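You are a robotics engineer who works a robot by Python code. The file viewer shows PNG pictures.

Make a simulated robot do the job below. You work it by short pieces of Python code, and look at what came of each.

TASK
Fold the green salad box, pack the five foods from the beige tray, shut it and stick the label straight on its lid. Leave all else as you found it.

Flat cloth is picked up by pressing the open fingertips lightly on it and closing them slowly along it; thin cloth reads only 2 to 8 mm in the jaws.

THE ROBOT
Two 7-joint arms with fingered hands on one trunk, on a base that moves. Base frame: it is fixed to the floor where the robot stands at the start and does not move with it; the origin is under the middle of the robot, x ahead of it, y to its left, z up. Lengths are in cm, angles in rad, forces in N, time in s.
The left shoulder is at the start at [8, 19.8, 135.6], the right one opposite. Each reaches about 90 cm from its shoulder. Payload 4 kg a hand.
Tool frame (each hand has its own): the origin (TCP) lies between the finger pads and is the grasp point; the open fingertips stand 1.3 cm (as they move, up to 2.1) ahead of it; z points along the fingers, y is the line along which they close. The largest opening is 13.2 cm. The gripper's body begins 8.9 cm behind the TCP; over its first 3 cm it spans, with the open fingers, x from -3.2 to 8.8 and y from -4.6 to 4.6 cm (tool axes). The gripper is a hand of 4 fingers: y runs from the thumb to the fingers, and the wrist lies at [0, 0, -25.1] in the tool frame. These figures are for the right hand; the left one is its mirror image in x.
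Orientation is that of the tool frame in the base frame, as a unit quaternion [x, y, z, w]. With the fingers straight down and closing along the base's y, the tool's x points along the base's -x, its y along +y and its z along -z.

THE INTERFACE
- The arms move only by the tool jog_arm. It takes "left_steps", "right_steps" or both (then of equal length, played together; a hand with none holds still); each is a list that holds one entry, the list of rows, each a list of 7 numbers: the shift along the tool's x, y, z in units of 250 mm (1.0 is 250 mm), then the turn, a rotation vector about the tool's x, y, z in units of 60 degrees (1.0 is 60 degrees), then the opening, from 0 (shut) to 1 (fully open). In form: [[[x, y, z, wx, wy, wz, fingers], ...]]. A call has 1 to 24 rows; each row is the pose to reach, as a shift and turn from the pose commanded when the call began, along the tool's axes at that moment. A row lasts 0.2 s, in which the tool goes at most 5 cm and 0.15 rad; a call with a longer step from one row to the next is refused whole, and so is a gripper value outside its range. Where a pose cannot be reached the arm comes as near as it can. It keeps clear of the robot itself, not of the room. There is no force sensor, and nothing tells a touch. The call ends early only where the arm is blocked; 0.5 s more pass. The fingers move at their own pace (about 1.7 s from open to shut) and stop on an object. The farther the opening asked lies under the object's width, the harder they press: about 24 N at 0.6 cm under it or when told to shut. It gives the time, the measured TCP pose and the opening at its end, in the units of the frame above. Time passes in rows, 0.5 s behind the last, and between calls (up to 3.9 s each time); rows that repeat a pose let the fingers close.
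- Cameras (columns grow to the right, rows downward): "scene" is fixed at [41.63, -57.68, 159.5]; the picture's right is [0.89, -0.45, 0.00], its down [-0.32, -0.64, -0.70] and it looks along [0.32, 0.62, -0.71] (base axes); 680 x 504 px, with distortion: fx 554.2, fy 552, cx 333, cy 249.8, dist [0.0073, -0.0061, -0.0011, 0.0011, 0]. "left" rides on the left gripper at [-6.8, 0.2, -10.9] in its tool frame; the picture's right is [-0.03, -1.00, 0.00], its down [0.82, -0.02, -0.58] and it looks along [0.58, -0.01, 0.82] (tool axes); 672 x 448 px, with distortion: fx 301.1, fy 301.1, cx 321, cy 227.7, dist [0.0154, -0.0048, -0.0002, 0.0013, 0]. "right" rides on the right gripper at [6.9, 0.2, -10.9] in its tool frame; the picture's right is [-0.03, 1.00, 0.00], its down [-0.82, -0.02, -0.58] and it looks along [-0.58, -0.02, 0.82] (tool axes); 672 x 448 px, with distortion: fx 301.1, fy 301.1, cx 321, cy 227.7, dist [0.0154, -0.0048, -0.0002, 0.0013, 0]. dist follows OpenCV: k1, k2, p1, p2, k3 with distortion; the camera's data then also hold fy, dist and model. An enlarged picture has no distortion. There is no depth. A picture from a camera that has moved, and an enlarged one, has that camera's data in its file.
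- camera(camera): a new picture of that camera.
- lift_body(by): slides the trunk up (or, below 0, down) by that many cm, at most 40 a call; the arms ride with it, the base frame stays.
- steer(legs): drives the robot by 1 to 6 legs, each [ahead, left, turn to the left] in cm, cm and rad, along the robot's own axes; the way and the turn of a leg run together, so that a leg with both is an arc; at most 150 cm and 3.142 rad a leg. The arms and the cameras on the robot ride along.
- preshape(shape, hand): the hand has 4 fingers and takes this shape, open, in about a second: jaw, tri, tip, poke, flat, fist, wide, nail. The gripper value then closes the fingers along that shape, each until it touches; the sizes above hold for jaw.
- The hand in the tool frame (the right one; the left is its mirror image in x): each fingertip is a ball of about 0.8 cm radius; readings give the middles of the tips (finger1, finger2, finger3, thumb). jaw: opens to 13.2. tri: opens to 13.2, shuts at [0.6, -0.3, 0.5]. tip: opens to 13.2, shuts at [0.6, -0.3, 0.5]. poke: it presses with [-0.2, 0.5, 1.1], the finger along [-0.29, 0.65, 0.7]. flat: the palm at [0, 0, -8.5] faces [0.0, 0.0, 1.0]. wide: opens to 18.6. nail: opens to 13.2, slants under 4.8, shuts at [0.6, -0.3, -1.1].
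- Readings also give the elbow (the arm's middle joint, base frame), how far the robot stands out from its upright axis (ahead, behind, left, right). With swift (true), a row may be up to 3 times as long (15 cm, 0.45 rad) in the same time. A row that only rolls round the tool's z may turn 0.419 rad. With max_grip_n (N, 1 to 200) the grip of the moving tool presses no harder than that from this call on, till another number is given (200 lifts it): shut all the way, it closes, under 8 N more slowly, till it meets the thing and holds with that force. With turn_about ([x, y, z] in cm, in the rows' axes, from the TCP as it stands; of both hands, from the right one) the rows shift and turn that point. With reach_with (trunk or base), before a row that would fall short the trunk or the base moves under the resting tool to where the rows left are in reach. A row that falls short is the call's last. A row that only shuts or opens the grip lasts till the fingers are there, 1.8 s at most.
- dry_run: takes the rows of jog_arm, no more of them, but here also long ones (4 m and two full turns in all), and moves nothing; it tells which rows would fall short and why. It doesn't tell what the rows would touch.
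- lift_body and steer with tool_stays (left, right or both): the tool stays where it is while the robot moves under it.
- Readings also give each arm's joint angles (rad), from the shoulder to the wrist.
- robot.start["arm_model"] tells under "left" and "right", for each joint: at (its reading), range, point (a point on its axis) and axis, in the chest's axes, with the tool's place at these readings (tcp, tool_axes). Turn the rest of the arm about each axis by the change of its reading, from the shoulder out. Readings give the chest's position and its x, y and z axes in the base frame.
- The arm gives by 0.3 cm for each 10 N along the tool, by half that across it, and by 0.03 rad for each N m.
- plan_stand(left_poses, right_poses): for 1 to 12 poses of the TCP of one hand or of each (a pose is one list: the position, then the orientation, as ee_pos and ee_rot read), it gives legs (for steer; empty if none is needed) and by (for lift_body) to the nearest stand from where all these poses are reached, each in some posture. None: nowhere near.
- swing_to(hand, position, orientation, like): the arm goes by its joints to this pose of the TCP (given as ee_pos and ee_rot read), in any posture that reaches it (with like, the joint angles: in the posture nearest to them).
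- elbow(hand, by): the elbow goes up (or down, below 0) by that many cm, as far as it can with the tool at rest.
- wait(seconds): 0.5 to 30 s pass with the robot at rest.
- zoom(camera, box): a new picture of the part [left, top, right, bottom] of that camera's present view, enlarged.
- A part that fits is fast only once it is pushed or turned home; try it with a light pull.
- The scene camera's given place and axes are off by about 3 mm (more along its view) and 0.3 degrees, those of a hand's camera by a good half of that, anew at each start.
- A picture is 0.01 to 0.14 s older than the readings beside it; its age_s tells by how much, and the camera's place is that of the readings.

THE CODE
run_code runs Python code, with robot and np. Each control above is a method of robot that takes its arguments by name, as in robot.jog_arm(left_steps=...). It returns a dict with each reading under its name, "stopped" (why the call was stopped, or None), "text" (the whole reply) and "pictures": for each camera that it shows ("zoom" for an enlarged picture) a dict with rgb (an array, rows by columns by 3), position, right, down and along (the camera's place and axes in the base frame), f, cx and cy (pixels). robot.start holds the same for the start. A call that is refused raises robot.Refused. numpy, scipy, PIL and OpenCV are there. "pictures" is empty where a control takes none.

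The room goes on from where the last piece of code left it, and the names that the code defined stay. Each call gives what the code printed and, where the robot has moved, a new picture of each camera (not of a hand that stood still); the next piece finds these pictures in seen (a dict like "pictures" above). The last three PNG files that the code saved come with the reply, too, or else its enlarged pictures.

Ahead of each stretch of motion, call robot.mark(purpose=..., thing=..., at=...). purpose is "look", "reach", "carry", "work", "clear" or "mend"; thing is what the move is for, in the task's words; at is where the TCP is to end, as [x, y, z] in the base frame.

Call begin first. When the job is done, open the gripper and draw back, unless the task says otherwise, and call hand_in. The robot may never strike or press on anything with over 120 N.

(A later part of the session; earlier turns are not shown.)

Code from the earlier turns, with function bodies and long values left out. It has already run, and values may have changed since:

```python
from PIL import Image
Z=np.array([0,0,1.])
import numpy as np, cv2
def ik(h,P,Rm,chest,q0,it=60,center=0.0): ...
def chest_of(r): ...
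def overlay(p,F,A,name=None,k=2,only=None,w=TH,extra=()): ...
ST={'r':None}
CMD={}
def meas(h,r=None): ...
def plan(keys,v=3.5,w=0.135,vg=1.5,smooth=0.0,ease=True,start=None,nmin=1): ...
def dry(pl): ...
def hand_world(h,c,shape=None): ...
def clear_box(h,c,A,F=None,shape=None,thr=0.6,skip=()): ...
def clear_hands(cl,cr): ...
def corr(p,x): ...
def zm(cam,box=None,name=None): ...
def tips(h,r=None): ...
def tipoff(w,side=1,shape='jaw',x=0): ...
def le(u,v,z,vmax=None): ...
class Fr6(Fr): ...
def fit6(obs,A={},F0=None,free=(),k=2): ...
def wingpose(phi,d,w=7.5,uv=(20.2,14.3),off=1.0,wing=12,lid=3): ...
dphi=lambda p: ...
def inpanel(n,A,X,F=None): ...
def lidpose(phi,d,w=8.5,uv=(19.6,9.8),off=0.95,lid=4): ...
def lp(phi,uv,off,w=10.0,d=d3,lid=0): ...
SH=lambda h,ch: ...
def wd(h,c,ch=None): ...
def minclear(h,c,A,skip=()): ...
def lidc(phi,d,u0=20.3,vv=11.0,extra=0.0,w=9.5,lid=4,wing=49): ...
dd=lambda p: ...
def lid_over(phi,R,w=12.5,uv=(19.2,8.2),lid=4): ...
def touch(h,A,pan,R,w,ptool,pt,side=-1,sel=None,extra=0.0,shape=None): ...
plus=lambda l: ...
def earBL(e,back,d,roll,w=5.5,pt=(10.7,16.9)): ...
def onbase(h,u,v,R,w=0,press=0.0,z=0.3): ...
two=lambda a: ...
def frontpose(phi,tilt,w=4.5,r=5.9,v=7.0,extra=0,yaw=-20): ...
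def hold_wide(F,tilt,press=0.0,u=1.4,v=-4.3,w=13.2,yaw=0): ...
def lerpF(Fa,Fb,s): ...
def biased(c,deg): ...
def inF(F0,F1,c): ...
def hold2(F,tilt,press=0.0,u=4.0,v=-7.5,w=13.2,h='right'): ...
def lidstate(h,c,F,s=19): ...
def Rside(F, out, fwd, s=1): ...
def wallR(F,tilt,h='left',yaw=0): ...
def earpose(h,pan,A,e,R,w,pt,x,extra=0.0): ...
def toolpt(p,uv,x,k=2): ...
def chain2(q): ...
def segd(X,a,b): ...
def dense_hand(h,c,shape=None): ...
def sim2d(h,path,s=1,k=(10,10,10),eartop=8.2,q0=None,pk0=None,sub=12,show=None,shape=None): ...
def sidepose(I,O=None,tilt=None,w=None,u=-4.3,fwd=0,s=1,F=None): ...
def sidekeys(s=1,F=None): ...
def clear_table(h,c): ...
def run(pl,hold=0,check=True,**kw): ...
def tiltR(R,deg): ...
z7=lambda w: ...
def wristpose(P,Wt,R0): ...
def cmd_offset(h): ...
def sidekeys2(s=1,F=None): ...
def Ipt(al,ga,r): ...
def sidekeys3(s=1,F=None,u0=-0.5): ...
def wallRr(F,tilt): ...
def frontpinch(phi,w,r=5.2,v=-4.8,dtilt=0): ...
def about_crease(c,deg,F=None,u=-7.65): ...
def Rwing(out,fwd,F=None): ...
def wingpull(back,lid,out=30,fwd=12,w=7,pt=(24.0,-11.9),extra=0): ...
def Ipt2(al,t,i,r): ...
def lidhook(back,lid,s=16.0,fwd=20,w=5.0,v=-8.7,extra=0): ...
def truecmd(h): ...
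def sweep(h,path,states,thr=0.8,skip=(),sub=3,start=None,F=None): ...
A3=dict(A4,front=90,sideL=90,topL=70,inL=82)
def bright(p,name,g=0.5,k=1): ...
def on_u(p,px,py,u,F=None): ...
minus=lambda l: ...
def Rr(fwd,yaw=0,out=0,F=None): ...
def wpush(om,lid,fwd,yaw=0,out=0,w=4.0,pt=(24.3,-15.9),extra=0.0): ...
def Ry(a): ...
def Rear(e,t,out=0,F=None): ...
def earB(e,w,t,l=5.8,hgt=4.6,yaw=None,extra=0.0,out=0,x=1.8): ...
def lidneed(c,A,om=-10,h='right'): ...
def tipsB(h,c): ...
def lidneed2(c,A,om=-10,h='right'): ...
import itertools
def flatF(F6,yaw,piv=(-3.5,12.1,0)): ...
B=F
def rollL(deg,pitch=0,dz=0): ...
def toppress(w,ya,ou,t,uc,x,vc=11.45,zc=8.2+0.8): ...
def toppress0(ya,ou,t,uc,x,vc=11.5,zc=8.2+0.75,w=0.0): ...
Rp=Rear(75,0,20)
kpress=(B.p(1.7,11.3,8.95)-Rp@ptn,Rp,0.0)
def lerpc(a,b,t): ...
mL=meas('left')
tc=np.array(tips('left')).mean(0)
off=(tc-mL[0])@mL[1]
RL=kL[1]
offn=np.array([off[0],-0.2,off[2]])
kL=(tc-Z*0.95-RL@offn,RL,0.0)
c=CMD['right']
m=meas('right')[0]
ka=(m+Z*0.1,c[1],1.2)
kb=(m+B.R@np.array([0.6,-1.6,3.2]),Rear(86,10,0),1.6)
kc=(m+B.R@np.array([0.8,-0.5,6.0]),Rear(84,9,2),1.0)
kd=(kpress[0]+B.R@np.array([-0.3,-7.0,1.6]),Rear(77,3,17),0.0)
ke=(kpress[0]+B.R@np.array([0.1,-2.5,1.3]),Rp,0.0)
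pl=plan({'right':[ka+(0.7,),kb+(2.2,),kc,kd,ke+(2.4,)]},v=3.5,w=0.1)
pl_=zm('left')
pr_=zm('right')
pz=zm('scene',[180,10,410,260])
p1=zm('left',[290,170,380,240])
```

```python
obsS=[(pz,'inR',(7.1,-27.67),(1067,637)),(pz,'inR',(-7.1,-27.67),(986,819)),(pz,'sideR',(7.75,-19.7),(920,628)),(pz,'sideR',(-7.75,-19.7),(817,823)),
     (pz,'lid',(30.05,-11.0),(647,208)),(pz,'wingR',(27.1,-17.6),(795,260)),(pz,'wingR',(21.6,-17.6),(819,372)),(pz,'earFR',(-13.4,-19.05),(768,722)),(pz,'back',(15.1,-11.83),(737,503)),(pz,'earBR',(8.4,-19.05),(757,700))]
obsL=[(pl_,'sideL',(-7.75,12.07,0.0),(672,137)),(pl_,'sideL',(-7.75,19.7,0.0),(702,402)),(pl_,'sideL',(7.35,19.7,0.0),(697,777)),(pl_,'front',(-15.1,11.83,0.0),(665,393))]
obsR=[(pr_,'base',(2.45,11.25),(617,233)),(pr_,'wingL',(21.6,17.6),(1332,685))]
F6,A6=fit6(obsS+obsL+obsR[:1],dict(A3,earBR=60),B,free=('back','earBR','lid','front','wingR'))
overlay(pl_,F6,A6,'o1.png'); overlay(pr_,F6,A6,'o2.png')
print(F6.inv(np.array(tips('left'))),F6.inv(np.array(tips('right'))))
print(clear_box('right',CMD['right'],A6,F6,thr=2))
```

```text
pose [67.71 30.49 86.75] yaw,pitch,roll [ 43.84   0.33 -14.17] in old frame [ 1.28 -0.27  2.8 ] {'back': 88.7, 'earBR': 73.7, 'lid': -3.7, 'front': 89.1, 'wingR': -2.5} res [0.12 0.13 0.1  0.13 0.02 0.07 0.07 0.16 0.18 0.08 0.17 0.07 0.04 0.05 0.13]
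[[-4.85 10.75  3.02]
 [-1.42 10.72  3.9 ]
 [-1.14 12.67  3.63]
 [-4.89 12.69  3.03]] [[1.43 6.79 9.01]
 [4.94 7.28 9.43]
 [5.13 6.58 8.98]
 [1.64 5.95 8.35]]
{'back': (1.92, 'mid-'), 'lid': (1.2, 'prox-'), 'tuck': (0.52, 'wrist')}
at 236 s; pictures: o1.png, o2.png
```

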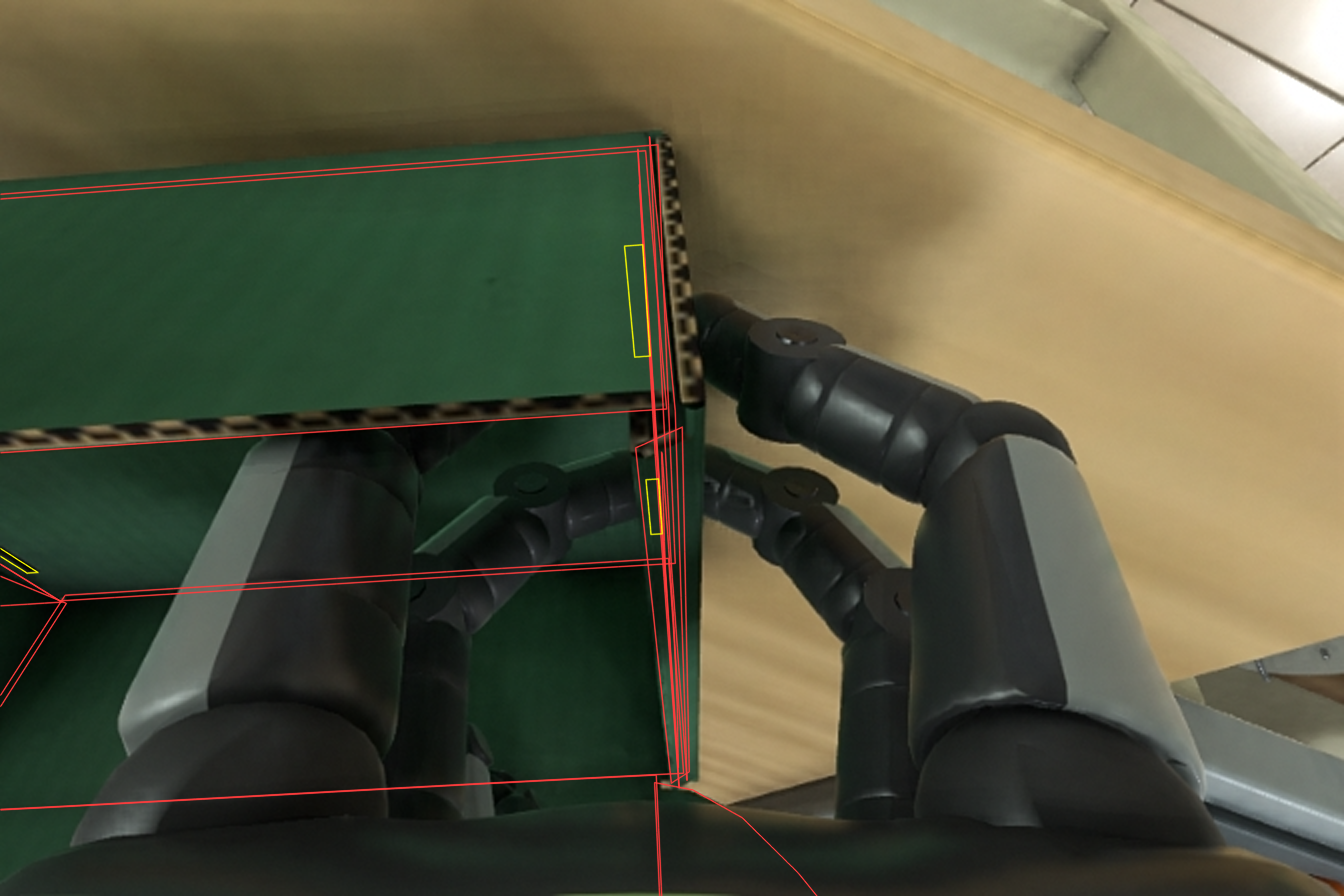

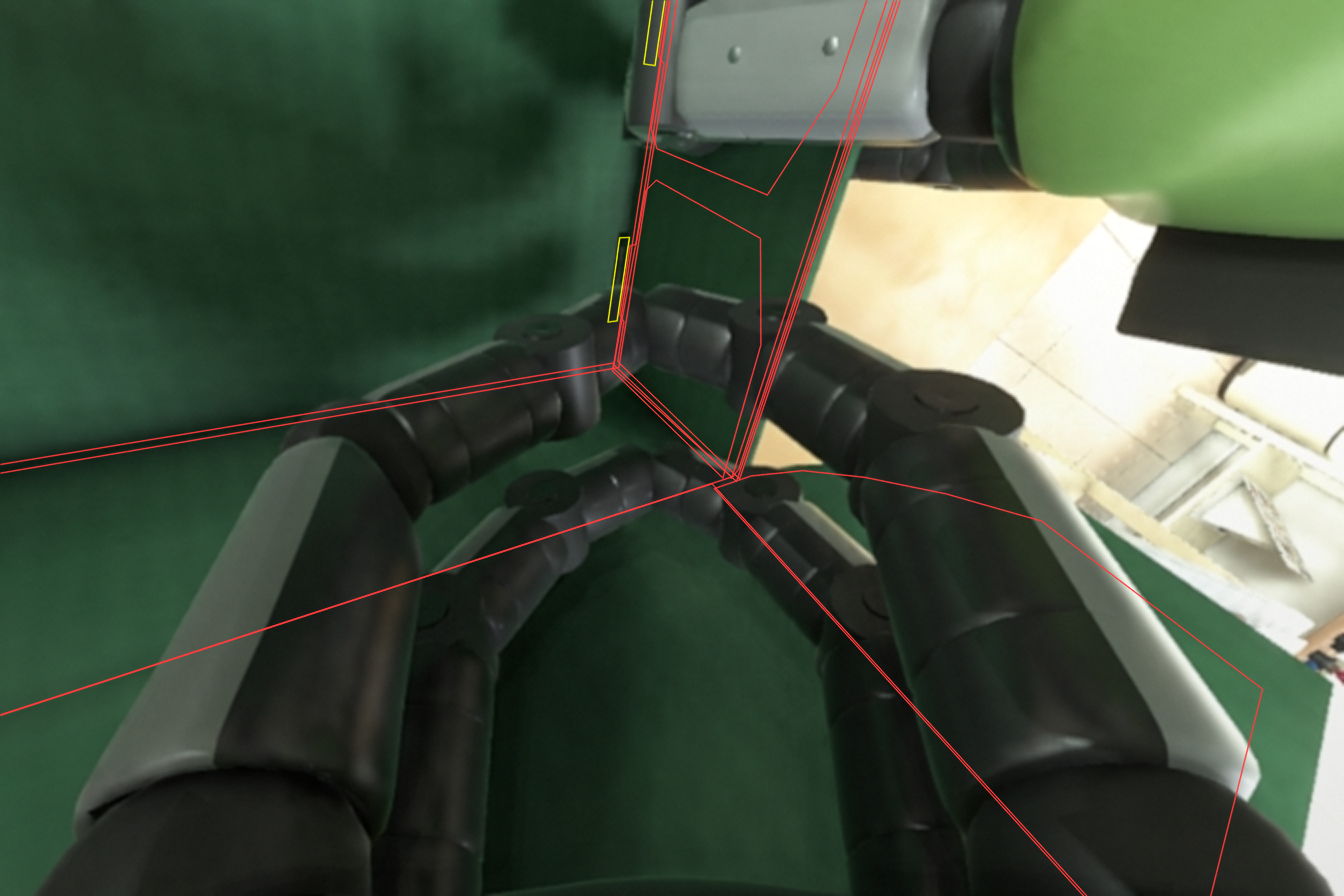

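```python
mL=meas('left'); kLm=(mL[0],mL[1],0.6); qR=np.array(ST['r']['right_joint angles']); ch=chest_of(ST['r'])
A6.update(topL=63,inL=117,wingL=22)
res=[]
for w,ya,ou,t,uc in itertools.product((0,2.5,5),(65,75,85),(20,27,34),(0,4),(1.2,1.7,2.2,2.7)):
    R=Rear(ya,t,ou,F6); pt=np.array([1.8,0.55 if w==0 else 0.8+w/2,0.35])
    c=(F6.p(uc,11.45,8.95)-R@pt,R,w)
    ch_=clear_hands(kLm,c); cb=clear_box('right',c,A6,F6,thr=2,skip=('topL','inL','sideL','earBL','earFL'))
    m=min([v[0] for v in cb.values()]+[2])
    if ch_[0]>0.8 and m>-0.5:
        q,ep,er=ik('right',c[0],c[1],ch,qR,center=0.03)
        res.append((round(min(ch_[0],m+1.8),2),ch_,m,min(cb,key=lambda n:cb[n][0]),w,ya,ou,t,uc,round(ep,2),q[4].round(2)))
for r_ in sorted(res,reverse=True)[:24]: print(r_)
print(clear_hands(kLm,CMD['right']))
```

```text
(1.4, (1.4, 'palm', 'cam'), -0.09, 'back', 5, 85, 34, 4, 2.7, np.float64(0.0), np.float64(2.65))
(1.4, (1.4, 'palm', 'cam'), -0.31, 'tuck', 5, 85, 34, 0, 1.2, np.float64(0.0), np.float64(2.62))
(1.38, (1.6, 'palm', 'prox+'), -0.42, 'lid', 5, 75, 34, 4, 1.7, np.float64(0.0), np.float64(2.64))
(1.3, (1.3, 'palm', 'cam'), 0.41, 'back', 5, 85, 34, 4, 2.2, np.float64(0.0), np.float64(2.64))
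(1.2, (1.2, 'palm', 'prox+'), 0.08, 'lid', 5, 75, 34, 4, 1.2, np.float64(0.0), np.float64(2.63))
(1.2, (1.2, 'palm', 'cam'), 0.91, 'back', 5, 85, 34, 4, 1.7, np.float64(0.0), np.float64(2.63))
(1.1, (1.1, 'palm', 'cam'), 1.41, 'back', 5, 85, 34, 4, 1.2, np.float64(0.0), np.float64(2.62))
(1.1, (1.1, 'palm', 'cam'), -0.32, 'lid', 5, 75, 27, 4, 1.7, np.float64(0.0), np.float64(2.47))
(1.1, (1.1, 'palm', 'cam'), -0.41, 'lid', 2.5, 75, 34, 4, 2.2, np.float64(0.0), np.float64(2.64))
(1.1, (1.1, 'palm', 'cam'), -0.42, 'tuck', 2.5, 75, 34, 0, 1.2, np.float64(0.0), np.float64(2.63))
(1.0, (1.0, 'palm', 'cam'), 0.18, 'lid', 5, 75, 27, 4, 1.2, np.float64(0.0), np.float64(2.46))
(0.9, (0.9, 'palm', 'cam'), 0.59, 'lid', 2.5, 75, 34, 4, 1.2, np.float64(0.0), np.float64(2.63))
(0.9, (0.9, 'palm', 'cam'), 0.09, 'lid', 2.5, 75, 34, 4, 1.7, np.float64(0.0), np.float64(2.63))
(1.8, 'palm', 'prox+')
at 236 s; pictures: none, as the robot has not moved
```

```python
for w,ya,ou,t,uc in [(0,78,28,3,1.8),(0,78,32,3,1.8),(2.0,78,30,3,1.7)]:
    R=Rear(ya,t,ou,F6); pt=np.array([1.8,0.5 if w==0 else 0.7+w/2,0.3])
    kp=(F6.p(uc,11.45,8.95)-R@pt,R,w); up=F6.R[:,2]
    print(clear_hands(kLm,kp),clear_box('right',kp,A6,F6,thr=1.2))
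    P,rad,lab=hand_world('right',kp); print(F6.inv(P[[l.startswith('tip') for l in lab]]).round(2).tolist())
    pl=plan({'right':[(kp[0]+up*0.9,R,w),(kp[0]-up*0.5,R,w)]},v=2); print(dry(pl).split('\n')[0])
```

```text
(-1.4, 'palm', 'cam') {'lid': (0.8, 'prox-'), 'tuck': (1.03, 'wrist'), 'earBL': (0.7, 'tip-'), 'sideL': (0.21, 'tip+'), 'topL': (-0.12, 'tip-'), 'inL': (-0.12, 'tip-'), 'wingL': (1.05, 'tip+')}
[[1.75, 11.8, 8.91], [2.08, 10.41, 8.19], [5.26, 12.38, 9.42], [5.6, 10.99, 8.7]]
every row is in reach
(-0.9, 'palm', 'cam') {'lid': (0.76, 'prox-'), 'tuck': (0.84, 'wrist'), 'earBL': (0.66, 'tip-'), 'sideL': (0.23, 'tip+'), 'topL': (-0.15, 'tip-'), 'inL': (-0.15, 'tip-'), 'wingL': (1.06, 'tip+')}
[[1.75, 11.81, 8.93], [2.08, 10.47, 8.12], [5.26, 12.34, 9.49], [5.6, 11.01, 8.67]]
every row is in reach
(-0.2, 'palm', 'cam') {'back': (0.82, 'dist-'), 'lid': (0.45, 'prox-'), 'tuck': (0.67, 'wrist'), 'earBL': (1.14, 'tip+'), 'sideL': (0.18, 'tip+'), 'topL': (-0.18, 'tip+'), 'inL': (-0.18, 'tip+'), 'wingL': (1.17, 'tip+')}
[[1.69, 11.64, 8.82], [2.44, 8.57, 7.1], [5.21, 12.19, 9.36], [5.95, 9.12, 7.63]]
every row is in reach
at 236 s; pictures: scene
```

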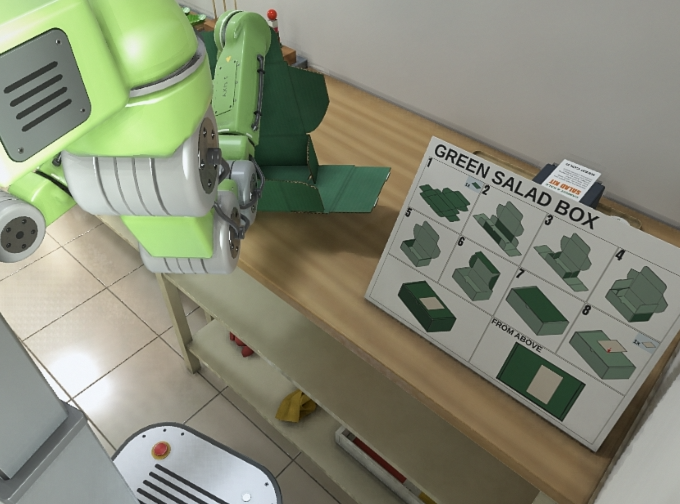

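```python
res=[]
for ya,ou,t,uc in itertools.product((20,30,40,50,60),(22,30,38,44),(0,5,10),(3.5,4.0,4.5,5.0,5.5)):
    R=Rear(ya,t,ou,F6); pt=np.array([-1.8,0.45,0.3])
    c=(F6.p(uc,11.45,8.95)-R@pt,R,0.0)
    ch_=clear_hands(kLm,c)
    if ch_[0]<0.8: continue
    cb=clear_box('right',c,A6,F6,thr=2,skip=('topL','inL','sideL','earBL','earFL'))
    m=min([v[0] for v in cb.values()]+[2])
    if m>-0.5:
        q,ep,er=ik('right',c[0],c[1],ch,qR,center=0.03)
        ut=R.T@F6.R[:,2]; lever=10.1*ut[1]+1.9*ut[2]
        if ep<0.1: res.append((round(min(ch_[0],m+1.5),2),ch_,m,min(cb,key=lambda n:cb[n][0]),ya,ou,t,uc,q[4].round(2),round(lever,1)))
for r_ in sorted(res,reverse=True)[:24]: print(r_)
```

```text
(1.0, (1.0, 'palm', 'prox+'), -0.44, 'lid', 60, 22, 0, 5.0, np.float64(2.38), np.float64(1.5))
(0.9, (0.9, 'palm', 'prox+'), -0.17, 'lid', 60, 38, 5, 5.0, np.float64(2.74), np.float64(3.5))
(0.8, (0.8, 'palm', 'prox+'), -0.16, 'lid', 60, 30, 10, 5.5, np.float64(2.56), np.float64(2.0))
(0.8, (0.8, 'palm', 'prox+'), -0.23, 'lid', 60, 38, 10, 5.5, np.float64(2.74), np.float64(3.2))
at 236 s; pictures: none, as the robot has not moved
```

```python
res=[]
for w,ou,t,uc in itertools.product((6,8,10,12),(12,16,20,24,28,32),(2,),(3.4,3.8,4.2)):
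    R=Rear(89,t,ou,F6); pt=tipoff(w,1,'jaw',0)
    c=(F6.p(uc,11.5,8.95)-R@pt,R,w)
    ch_=clear_hands(kLm,c)
    if ch_[0]<0.9: continue
    cb=clear_box('right',c,A6,F6,thr=2,skip=('topL','inL','sideL','earBL','earFL'))
    m=min([v[0] for v in cb.values()]+[2])
    ut=R.T@F6.R[:,2]; lever=(pt[2]+9.6)*ut[1]-(pt[1]-2.5)*ut[2]
    if m>-0.2: res.append((round(lever,1),ch_,m,min(cb,key=lambda n:cb[n][0]),w,ou,t,uc))
for r_ in sorted(res)[:24]: print(r_)
```

```text
(np.float64(6.2), (0.9, 'palm', 'cam'), 0.17, 'tuck', 8, 24, 2, 3.8)
(np.float64(6.3), (1.0, 'palm', 'cam'), 1.16, 'tuck', 12, 12, 2, 3.4)
(np.float64(6.3), (1.1, 'palm', 'cam'), 0.8, 'tuck', 12, 12, 2, 3.8)
(np.float64(6.3), (1.2, 'palm', 'cam'), 0.44, 'tuck', 12, 12, 2, 4.2)
(np.float64(6.4), (1.1, 'palm', 'cam'), 0.42, 'tuck', 6, 32, 2, 3.4)
(np.float64(6.4), (1.2, 'palm', 'cam'), 0.02, 'tuck', 6, 32, 2, 3.8)
(np.float64(6.5), (1.2, 'palm', 'cam'), 0.67, 'tuck', 10, 20, 2, 3.4)
(np.float64(6.5), (1.3, 'palm', 'cam'), 0.28, 'tuck', 10, 20, 2, 3.8)
(np.float64(6.5), (1.4, 'palm', 'cam'), -0.1, 'tuck', 10, 20, 2, 4.2)
(np.float64(6.8), (1.4, 'palm', 'cam'), 0.46, 'tuck', 8, 28, 2, 3.4)
(np.float64(6.8), (1.5, 'palm', 'cam'), 0.06, 'tuck', 8, 28, 2, 3.8)
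(np.float64(6.9), (1.5, 'palm', 'cam'), 0.84, 'tuck', 12, 16, 2, 3.4)
(np.float64(6.9), (1.6, 'palm', 'cam'), 0.46, 'tuck', 12, 16, 2, 3.8)
(np.float64(6.9), (1.7, 'palm', 'cam'), 0.08, 'tuck', 12, 16, 2, 4.2)
(np.float64(7.1), (1.8, 'palm', 'cam'), 0.1, 'tuck', 10, 24, 2, 3.8)
(np.float64(7.1), (1.8, 'palm', 'cam'), 0.5, 'tuck', 10, 24, 2, 3.4)
(np.float64(7.3), (2.0, 'palm', 'cam'), 0.36, 'tuck', 8, 32, 2, 3.4)
(np.float64(7.3), (2.1, 'palm', 'cam'), -0.04, 'tuck', 8, 32, 2, 3.8)
(np.float64(7.5), (2.1, 'palm', 'cam'), 0.58, 'tuck', 12, 20, 2, 3.4)
(np.float64(7.5), (2.2, 'palm', 'cam'), 0.19, 'tuck', 12, 20, 2, 3.8)
(np.float64(7.6), (2.4, 'palm', 'cam'), 0.0, 'tuck', 10, 28, 2, 3.8)
(np.float64(7.6), (2.4, 'palm', 'cam'), 0.4, 'tuck', 10, 28, 2, 3.4)
(np.float64(8.0), (2.5, 'palm', 'prox+'), 0.45, 'tuck', 12, 24, 2, 3.4)
(np.float64(8.0), (2.8, 'palm', 'cam'), 0.05, 'tuck', 12, 24, 2, 3.8)
at 236 s; pictures: none, as the robot has not moved
```

```python
Rx_=Rear(89,1.5,17,F6); wx=11.0; up=F6.R[:,2]
kx=(F6.p(3.6,11.55,8.95)-Rx_@tipoff(wx,1,'jaw',0),Rx_,wx)
k1=(kx[0]+up*1.6+F6.R[:,1]*(-0.3),Rx_,wx); k2=(kx[0]+up*0.35,Rx_,wx)
pl=plan({'right':[k1,k2+(1.0,)]},v=2.0,w=0.1)
for c in pl['right']: print(F6.inv(c[0]),round(c[2],1),clear_hands(kLm,c),clear_box('right',c,A6,F6,thr=0.8))
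print(dry(pl))
```

```text
[3.18 6.34 9.48] 0.7 (1.8, 'palm', 'prox+') {'tuck': (0.57, 'wrist')}
[3.26 6.16 9.44] 2.2 (1.9, 'palm', 'prox+') {'tuck': (0.67, 'wrist')}
[3.33 5.99 9.4 ] 3.6 (2.0, 'palm', 'mid+') {'tuck': (0.77, 'wrist')}
[3.4  5.81 9.36] 5.0 (2.1, 'palm', 'mid+') {}
[3.47 5.64 9.32] 6.5 (2.3, 'palm', 'mid+') {}
[3.54 5.46 9.28] 7.9 (2.5, 'palm', 'cam') {}
[3.61 5.28 9.24] 9.3 (2.2, 'palm', 'cam') {}
[3.69 5.11 9.2 ] 10.8 (1.9, 'palm', 'cam') {}
[3.7  5.27 8.4 ] 11.0 (1.5, 'palm', 'cam') {'tuck': (0.72, 'wrist'), 'topL': (0.7, 'tip+'), 'inL': (0.7, 'tip+')}
[3.7  5.38 7.94] 11.0 (1.3, 'palm', 'cam') {'tuck': (0.53, 'wrist'), 'sideL': (0.61, 'tip+'), 'topL': (0.23, 'tip+'), 'inL': (0.23, 'tip+')}
every row is in reach
right fingertips at the last pose, as now bent (base frame): [[63.8, 37.3, 92.7], [66.4, 39.8, 92.7], [67.0, 39.2, 92.8], [64.5, 36.6, 92.5]]
at 236 s; pictures: scene
```

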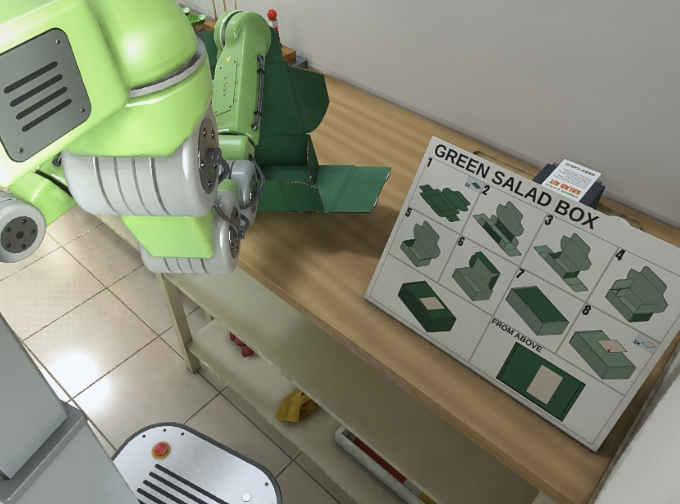

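```python
r=run(pl)
pl_=zm('left'); overlay(pl_,F6,A6,'o1.png'); pr_=zm('right'); overlay(pr_,F6,A6,'o2.png')
print(F6.inv(np.array(tips('right'))),F6.inv(np.array(tips('left'))))
```

```text
left box [-2.72 11.28  3.39] meas-cmd [ 0.18 -0.03  0.95] rot [-0.12 -0.51  0.4 ] w 2.14 q [-0.07 -0.52  1.03  1.47  0.89 -2.1  -0.67]
right box [4.46 7.17 9.07] meas-cmd [ 0.08  0.02 -0.14] rot [0.05 0.08 0.01] w 9.17 q [-0.54  0.46  0.58  0.94  2.19  2.51  0.99]
t 238.4 chest [27.21, -1.26, 129.52] stopped None
[[ 1.86 10.84  8.81]
 [ 5.54 10.85  8.91]
 [ 5.66  0.39  5.67]
 [ 2.1   0.25  5.56]] [[-4.84 10.76  3.  ]
 [-1.41 10.72  3.9 ]
 [-1.13 12.68  3.62]
 [-4.88 12.71  3.01]]
at 239 s; pictures: scene, right, o1.png, o2.png
```

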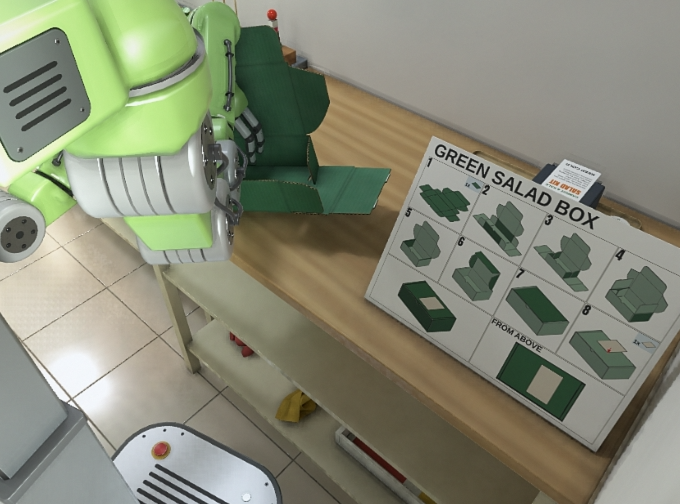

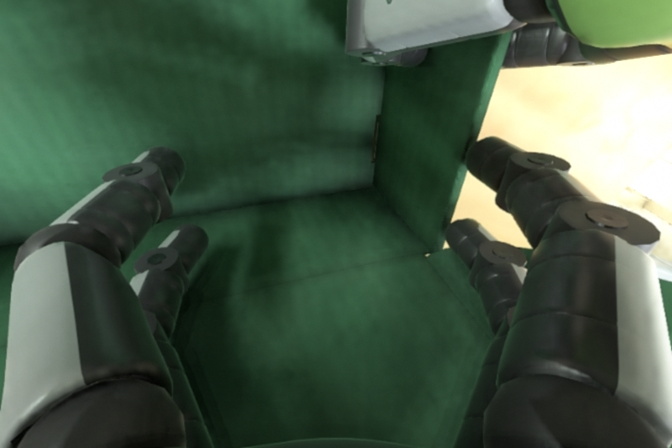

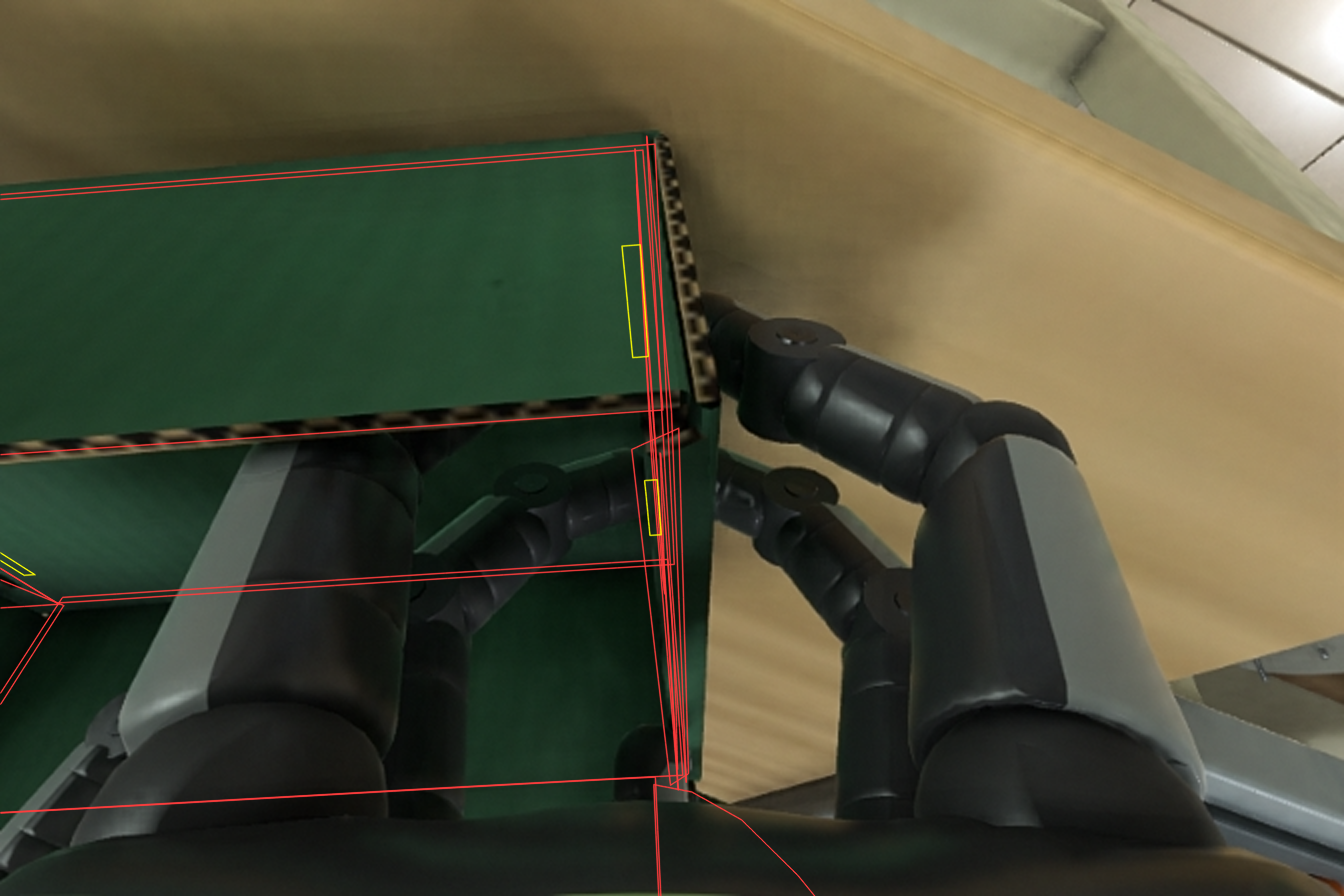

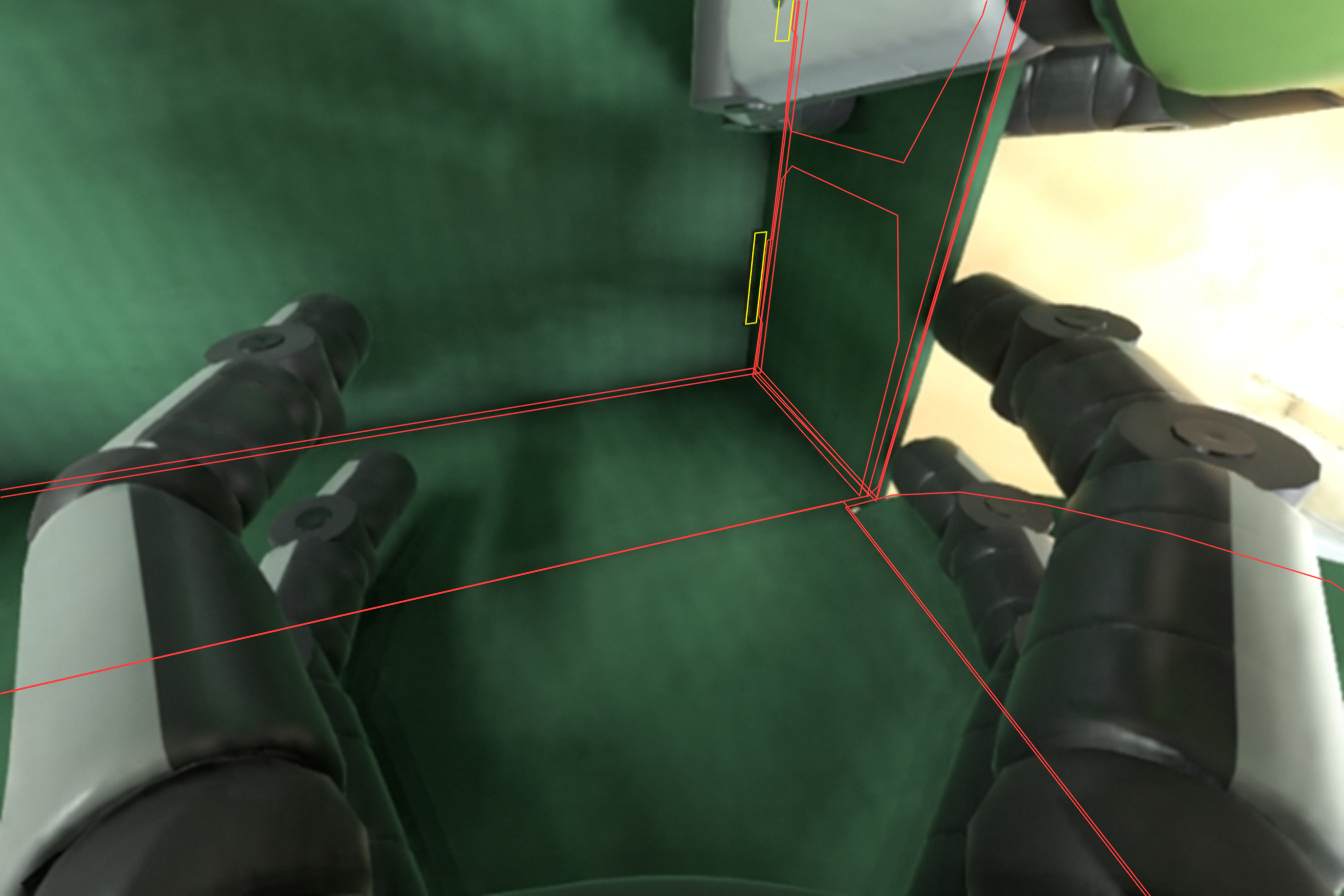

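```python
r=robot.camera(camera='right'); ST['r']={**ST['r'],**{k:v for k,v in r.items() if k not in('pictures','text')}}
print(r.get('right_gripper_width'),r.get('right_fingertips'))
print(F6.inv(np.array(tips('right'))))
p2=zm('right',[410,100,560,270]); bright(p2,'z2.png',0.6,1.2)
p1=zm('left',[280,340,400,420]); bright(p1,'z1.png',0.5,1.5)
```

```text
None None
[[ 1.86 10.84  8.81]
 [ 5.54 10.85  8.91]
 [ 5.66  0.39  5.67]
 [ 2.1   0.25  5.56]]
at 239 s; pictures: z2.png, z1.png
```

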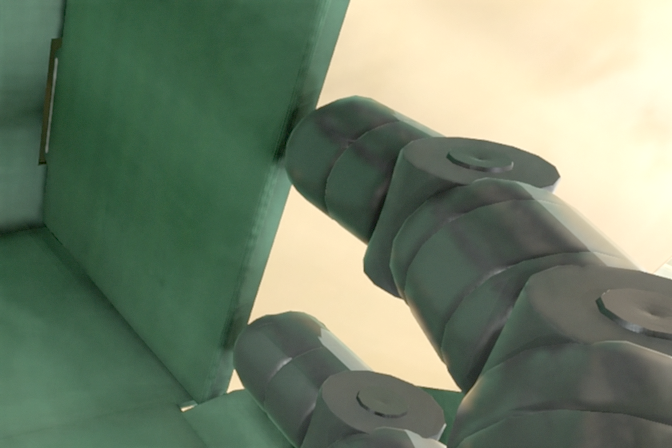

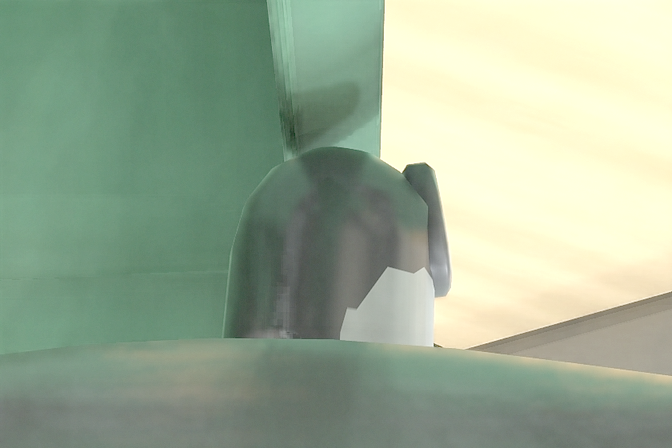

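```python
c=CMD['right']; k=(c[0]-up*1.75-F6.R[:,1]*0.1,c[1],c[2])
robot.mark(purpose='work',thing='top of the left inner wall of the salad box: press the tabs into the slots',at=list(map(float,k[0])))
r=run(plan({'right':[k]},v=0.45),hold=1)
print(F6.inv(np.array(tips('right'))),F6.inv(np.array(tips('left'))))
p2=zm('right',[330,90,560,270]); bright(p2,'z2.png',0.5,1.5)
p1=zm('left',[290,170,390,240]); bright(p1,'z1.png',0.6,1.2)
```

```text
left box [-2.73 11.27  3.39] meas-cmd [ 0.17 -0.04  0.95] rot [-0.12 -0.51  0.4 ] w 2.13 q [-0.07 -0.52  1.03  1.47  0.89 -2.1  -0.67]
right box [4.59 6.82 8.21] meas-cmd [0.16 0.2  0.68] rot [ 1.72  0.05 -0.07] w 11.25 q [-0.52  0.46  0.55  0.97  2.25  2.46  1.01]
t 240.4 chest [27.06, -1.3, 129.75] stopped None
[[ 2.01 11.69  8.57]
 [ 5.61 11.64  8.55]
 [ 5.74 -0.46  4.36]
 [ 2.18 -0.48  4.23]] [[-4.85 10.76  3.  ]
 [-1.42 10.72  3.9 ]
 [-1.14 12.67  3.62]
 [-4.89 12.7   3.01]]
at 240 s; pictures: scene, right, z2.png, z1.png
```

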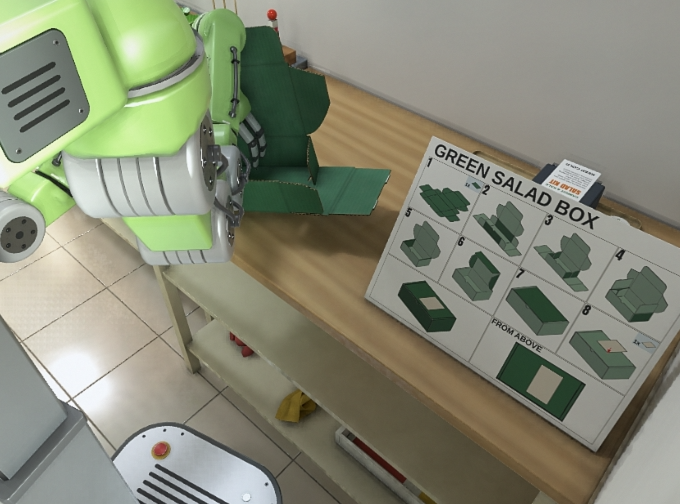

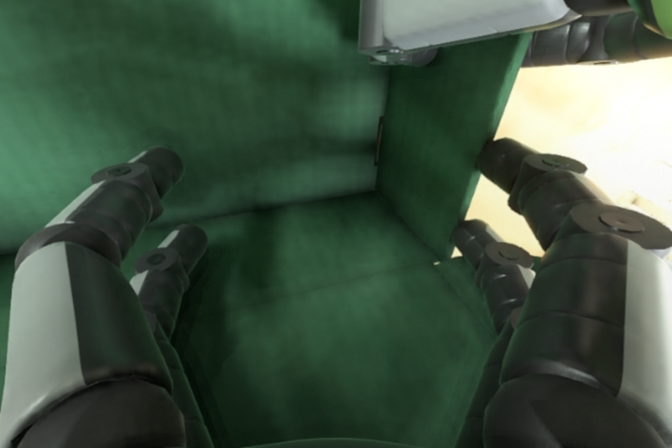

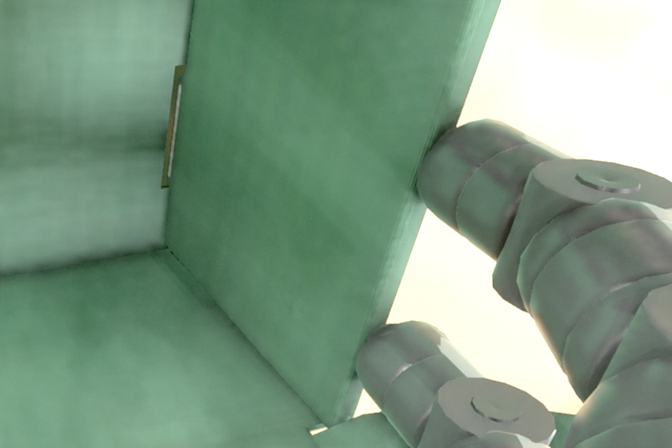

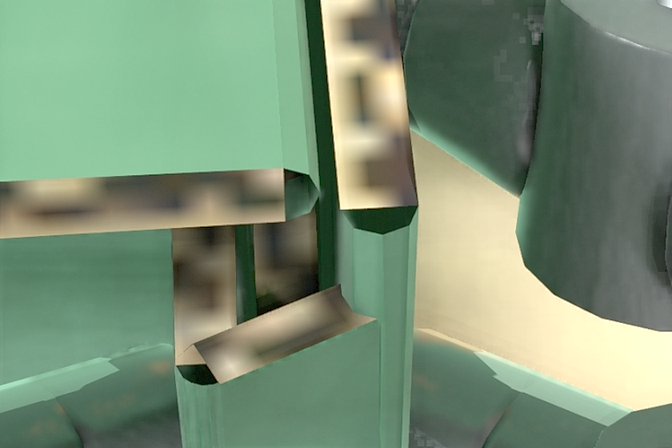

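```python
p2=zm('right',[350,105,410,175]); a=np.asarray(p2['rgb']).astype(float)/255; a=(np.clip(a*3.0,0,1)**0.6*255).astype('uint8'); Image.fromarray(a).resize((1344,896),Image.LANCZOS).save('z2.png')
print(p2['f'],p2['rgb'].shape,F6.inv(p2['position']))
```

```text
1933.8 (448, 672, 3) [-3.26  1.99 16.96]
at 240 s; pictures: z2.png
```

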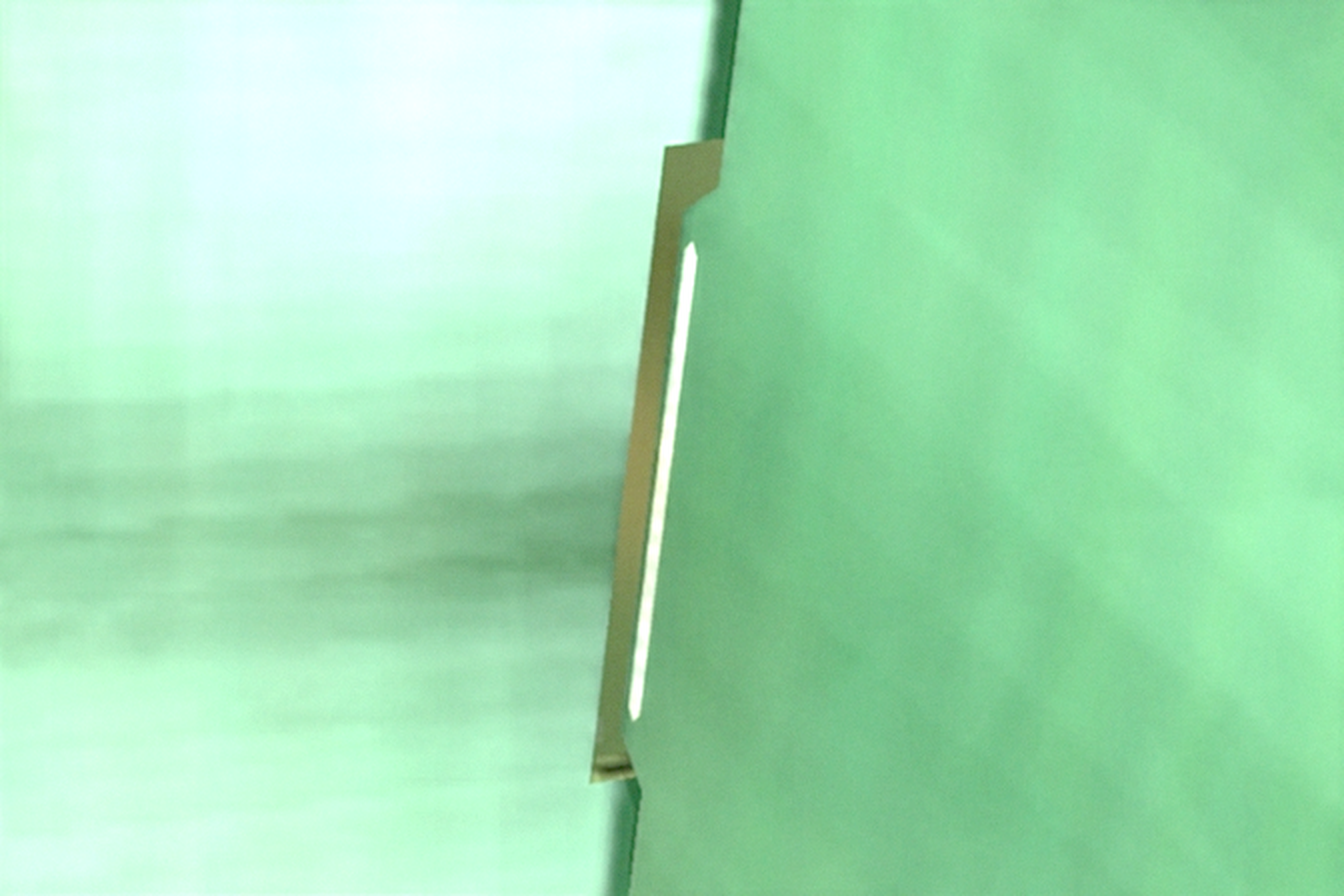

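```python
c=CMD['right']; k=(c[0]-up*1.4-F6.R[:,1]*0.25,c[1],c[2])
robot.mark(purpose='work',thing='top of the left inner wall of the salad box: press the tabs into the slots',at=list(map(float,k[0])))
r=run(plan({'right':[k]},v=0.4),hold=1)
print(F6.inv(np.array(tips('right'))),F6.inv(np.array(tips('left'))))
p2=zm('right',[330,90,560,270]); bright(p2,'z2.png',0.5,1.5)
p1=zm('left',[290,170,390,240]); bright(p1,'z1.png',0.6,1.2)
```

```text
left box [-2.82 11.    3.28] meas-cmd [ 0.08 -0.31  0.84] rot [-0.46 -0.54  0.14] w 2.06 q [-0.07 -0.52  1.03  1.47  0.9  -2.1  -0.67]
right box [4.52 6.33 6.31] meas-cmd [0.04 0.29 0.07] rot [1.14 0.11 0.02] w 11.28 q [-0.52  0.44  0.52  0.98  2.28  2.42  1.04]
t 242.1 chest [27.1, -1.19, 129.57] stopped None
[[ 1.86 11.25  6.07]
 [ 5.46 11.1   6.17]
 [ 5.62 -0.49  2.46]
 [ 2.07 -0.53  2.33]] [[-5.04 10.4   2.73]
 [-1.55 10.02  3.47]
 [-1.38 11.94  3.66]
 [-4.98 12.32  2.99]]
at 242 s; pictures: scene, right, z2.png, z1.png
```

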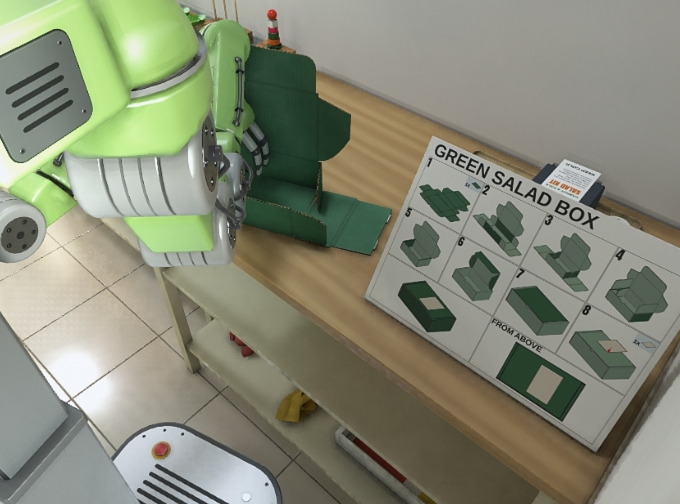

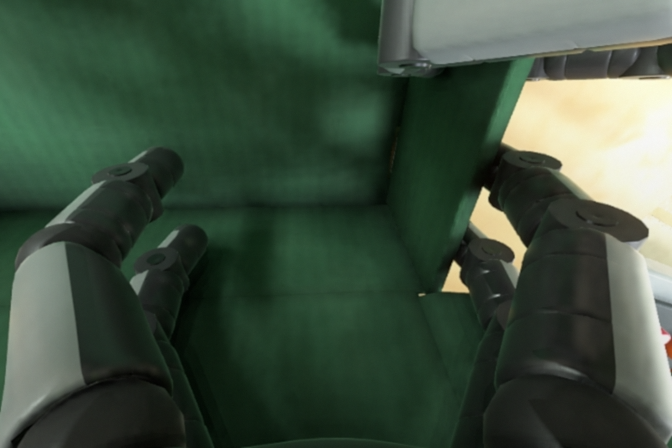

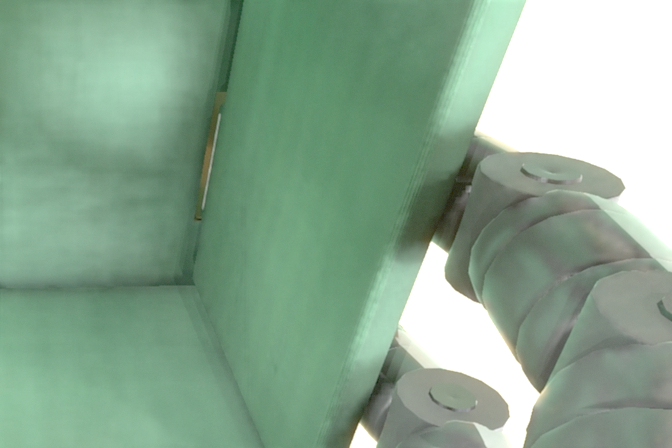

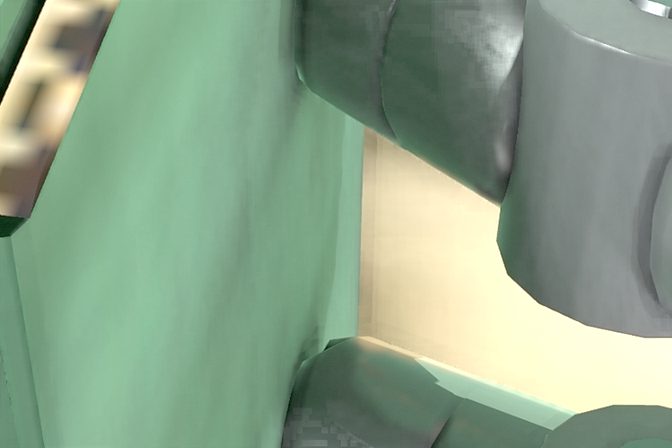

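```python
pz=zm('scene',[180,10,410,260]); pl_=zm('left'); pr_=zm('right')
Bg=flatF(F6,39.5); overlay(pz,Bg,A6,'o2.png'); overlay(pl_,Bg,A6,'o1.png'); overlay(pr_,Bg,A6,'o3.png')
```

```text
at 242 s; pictures: o2.png, o1.png, o3.png
```

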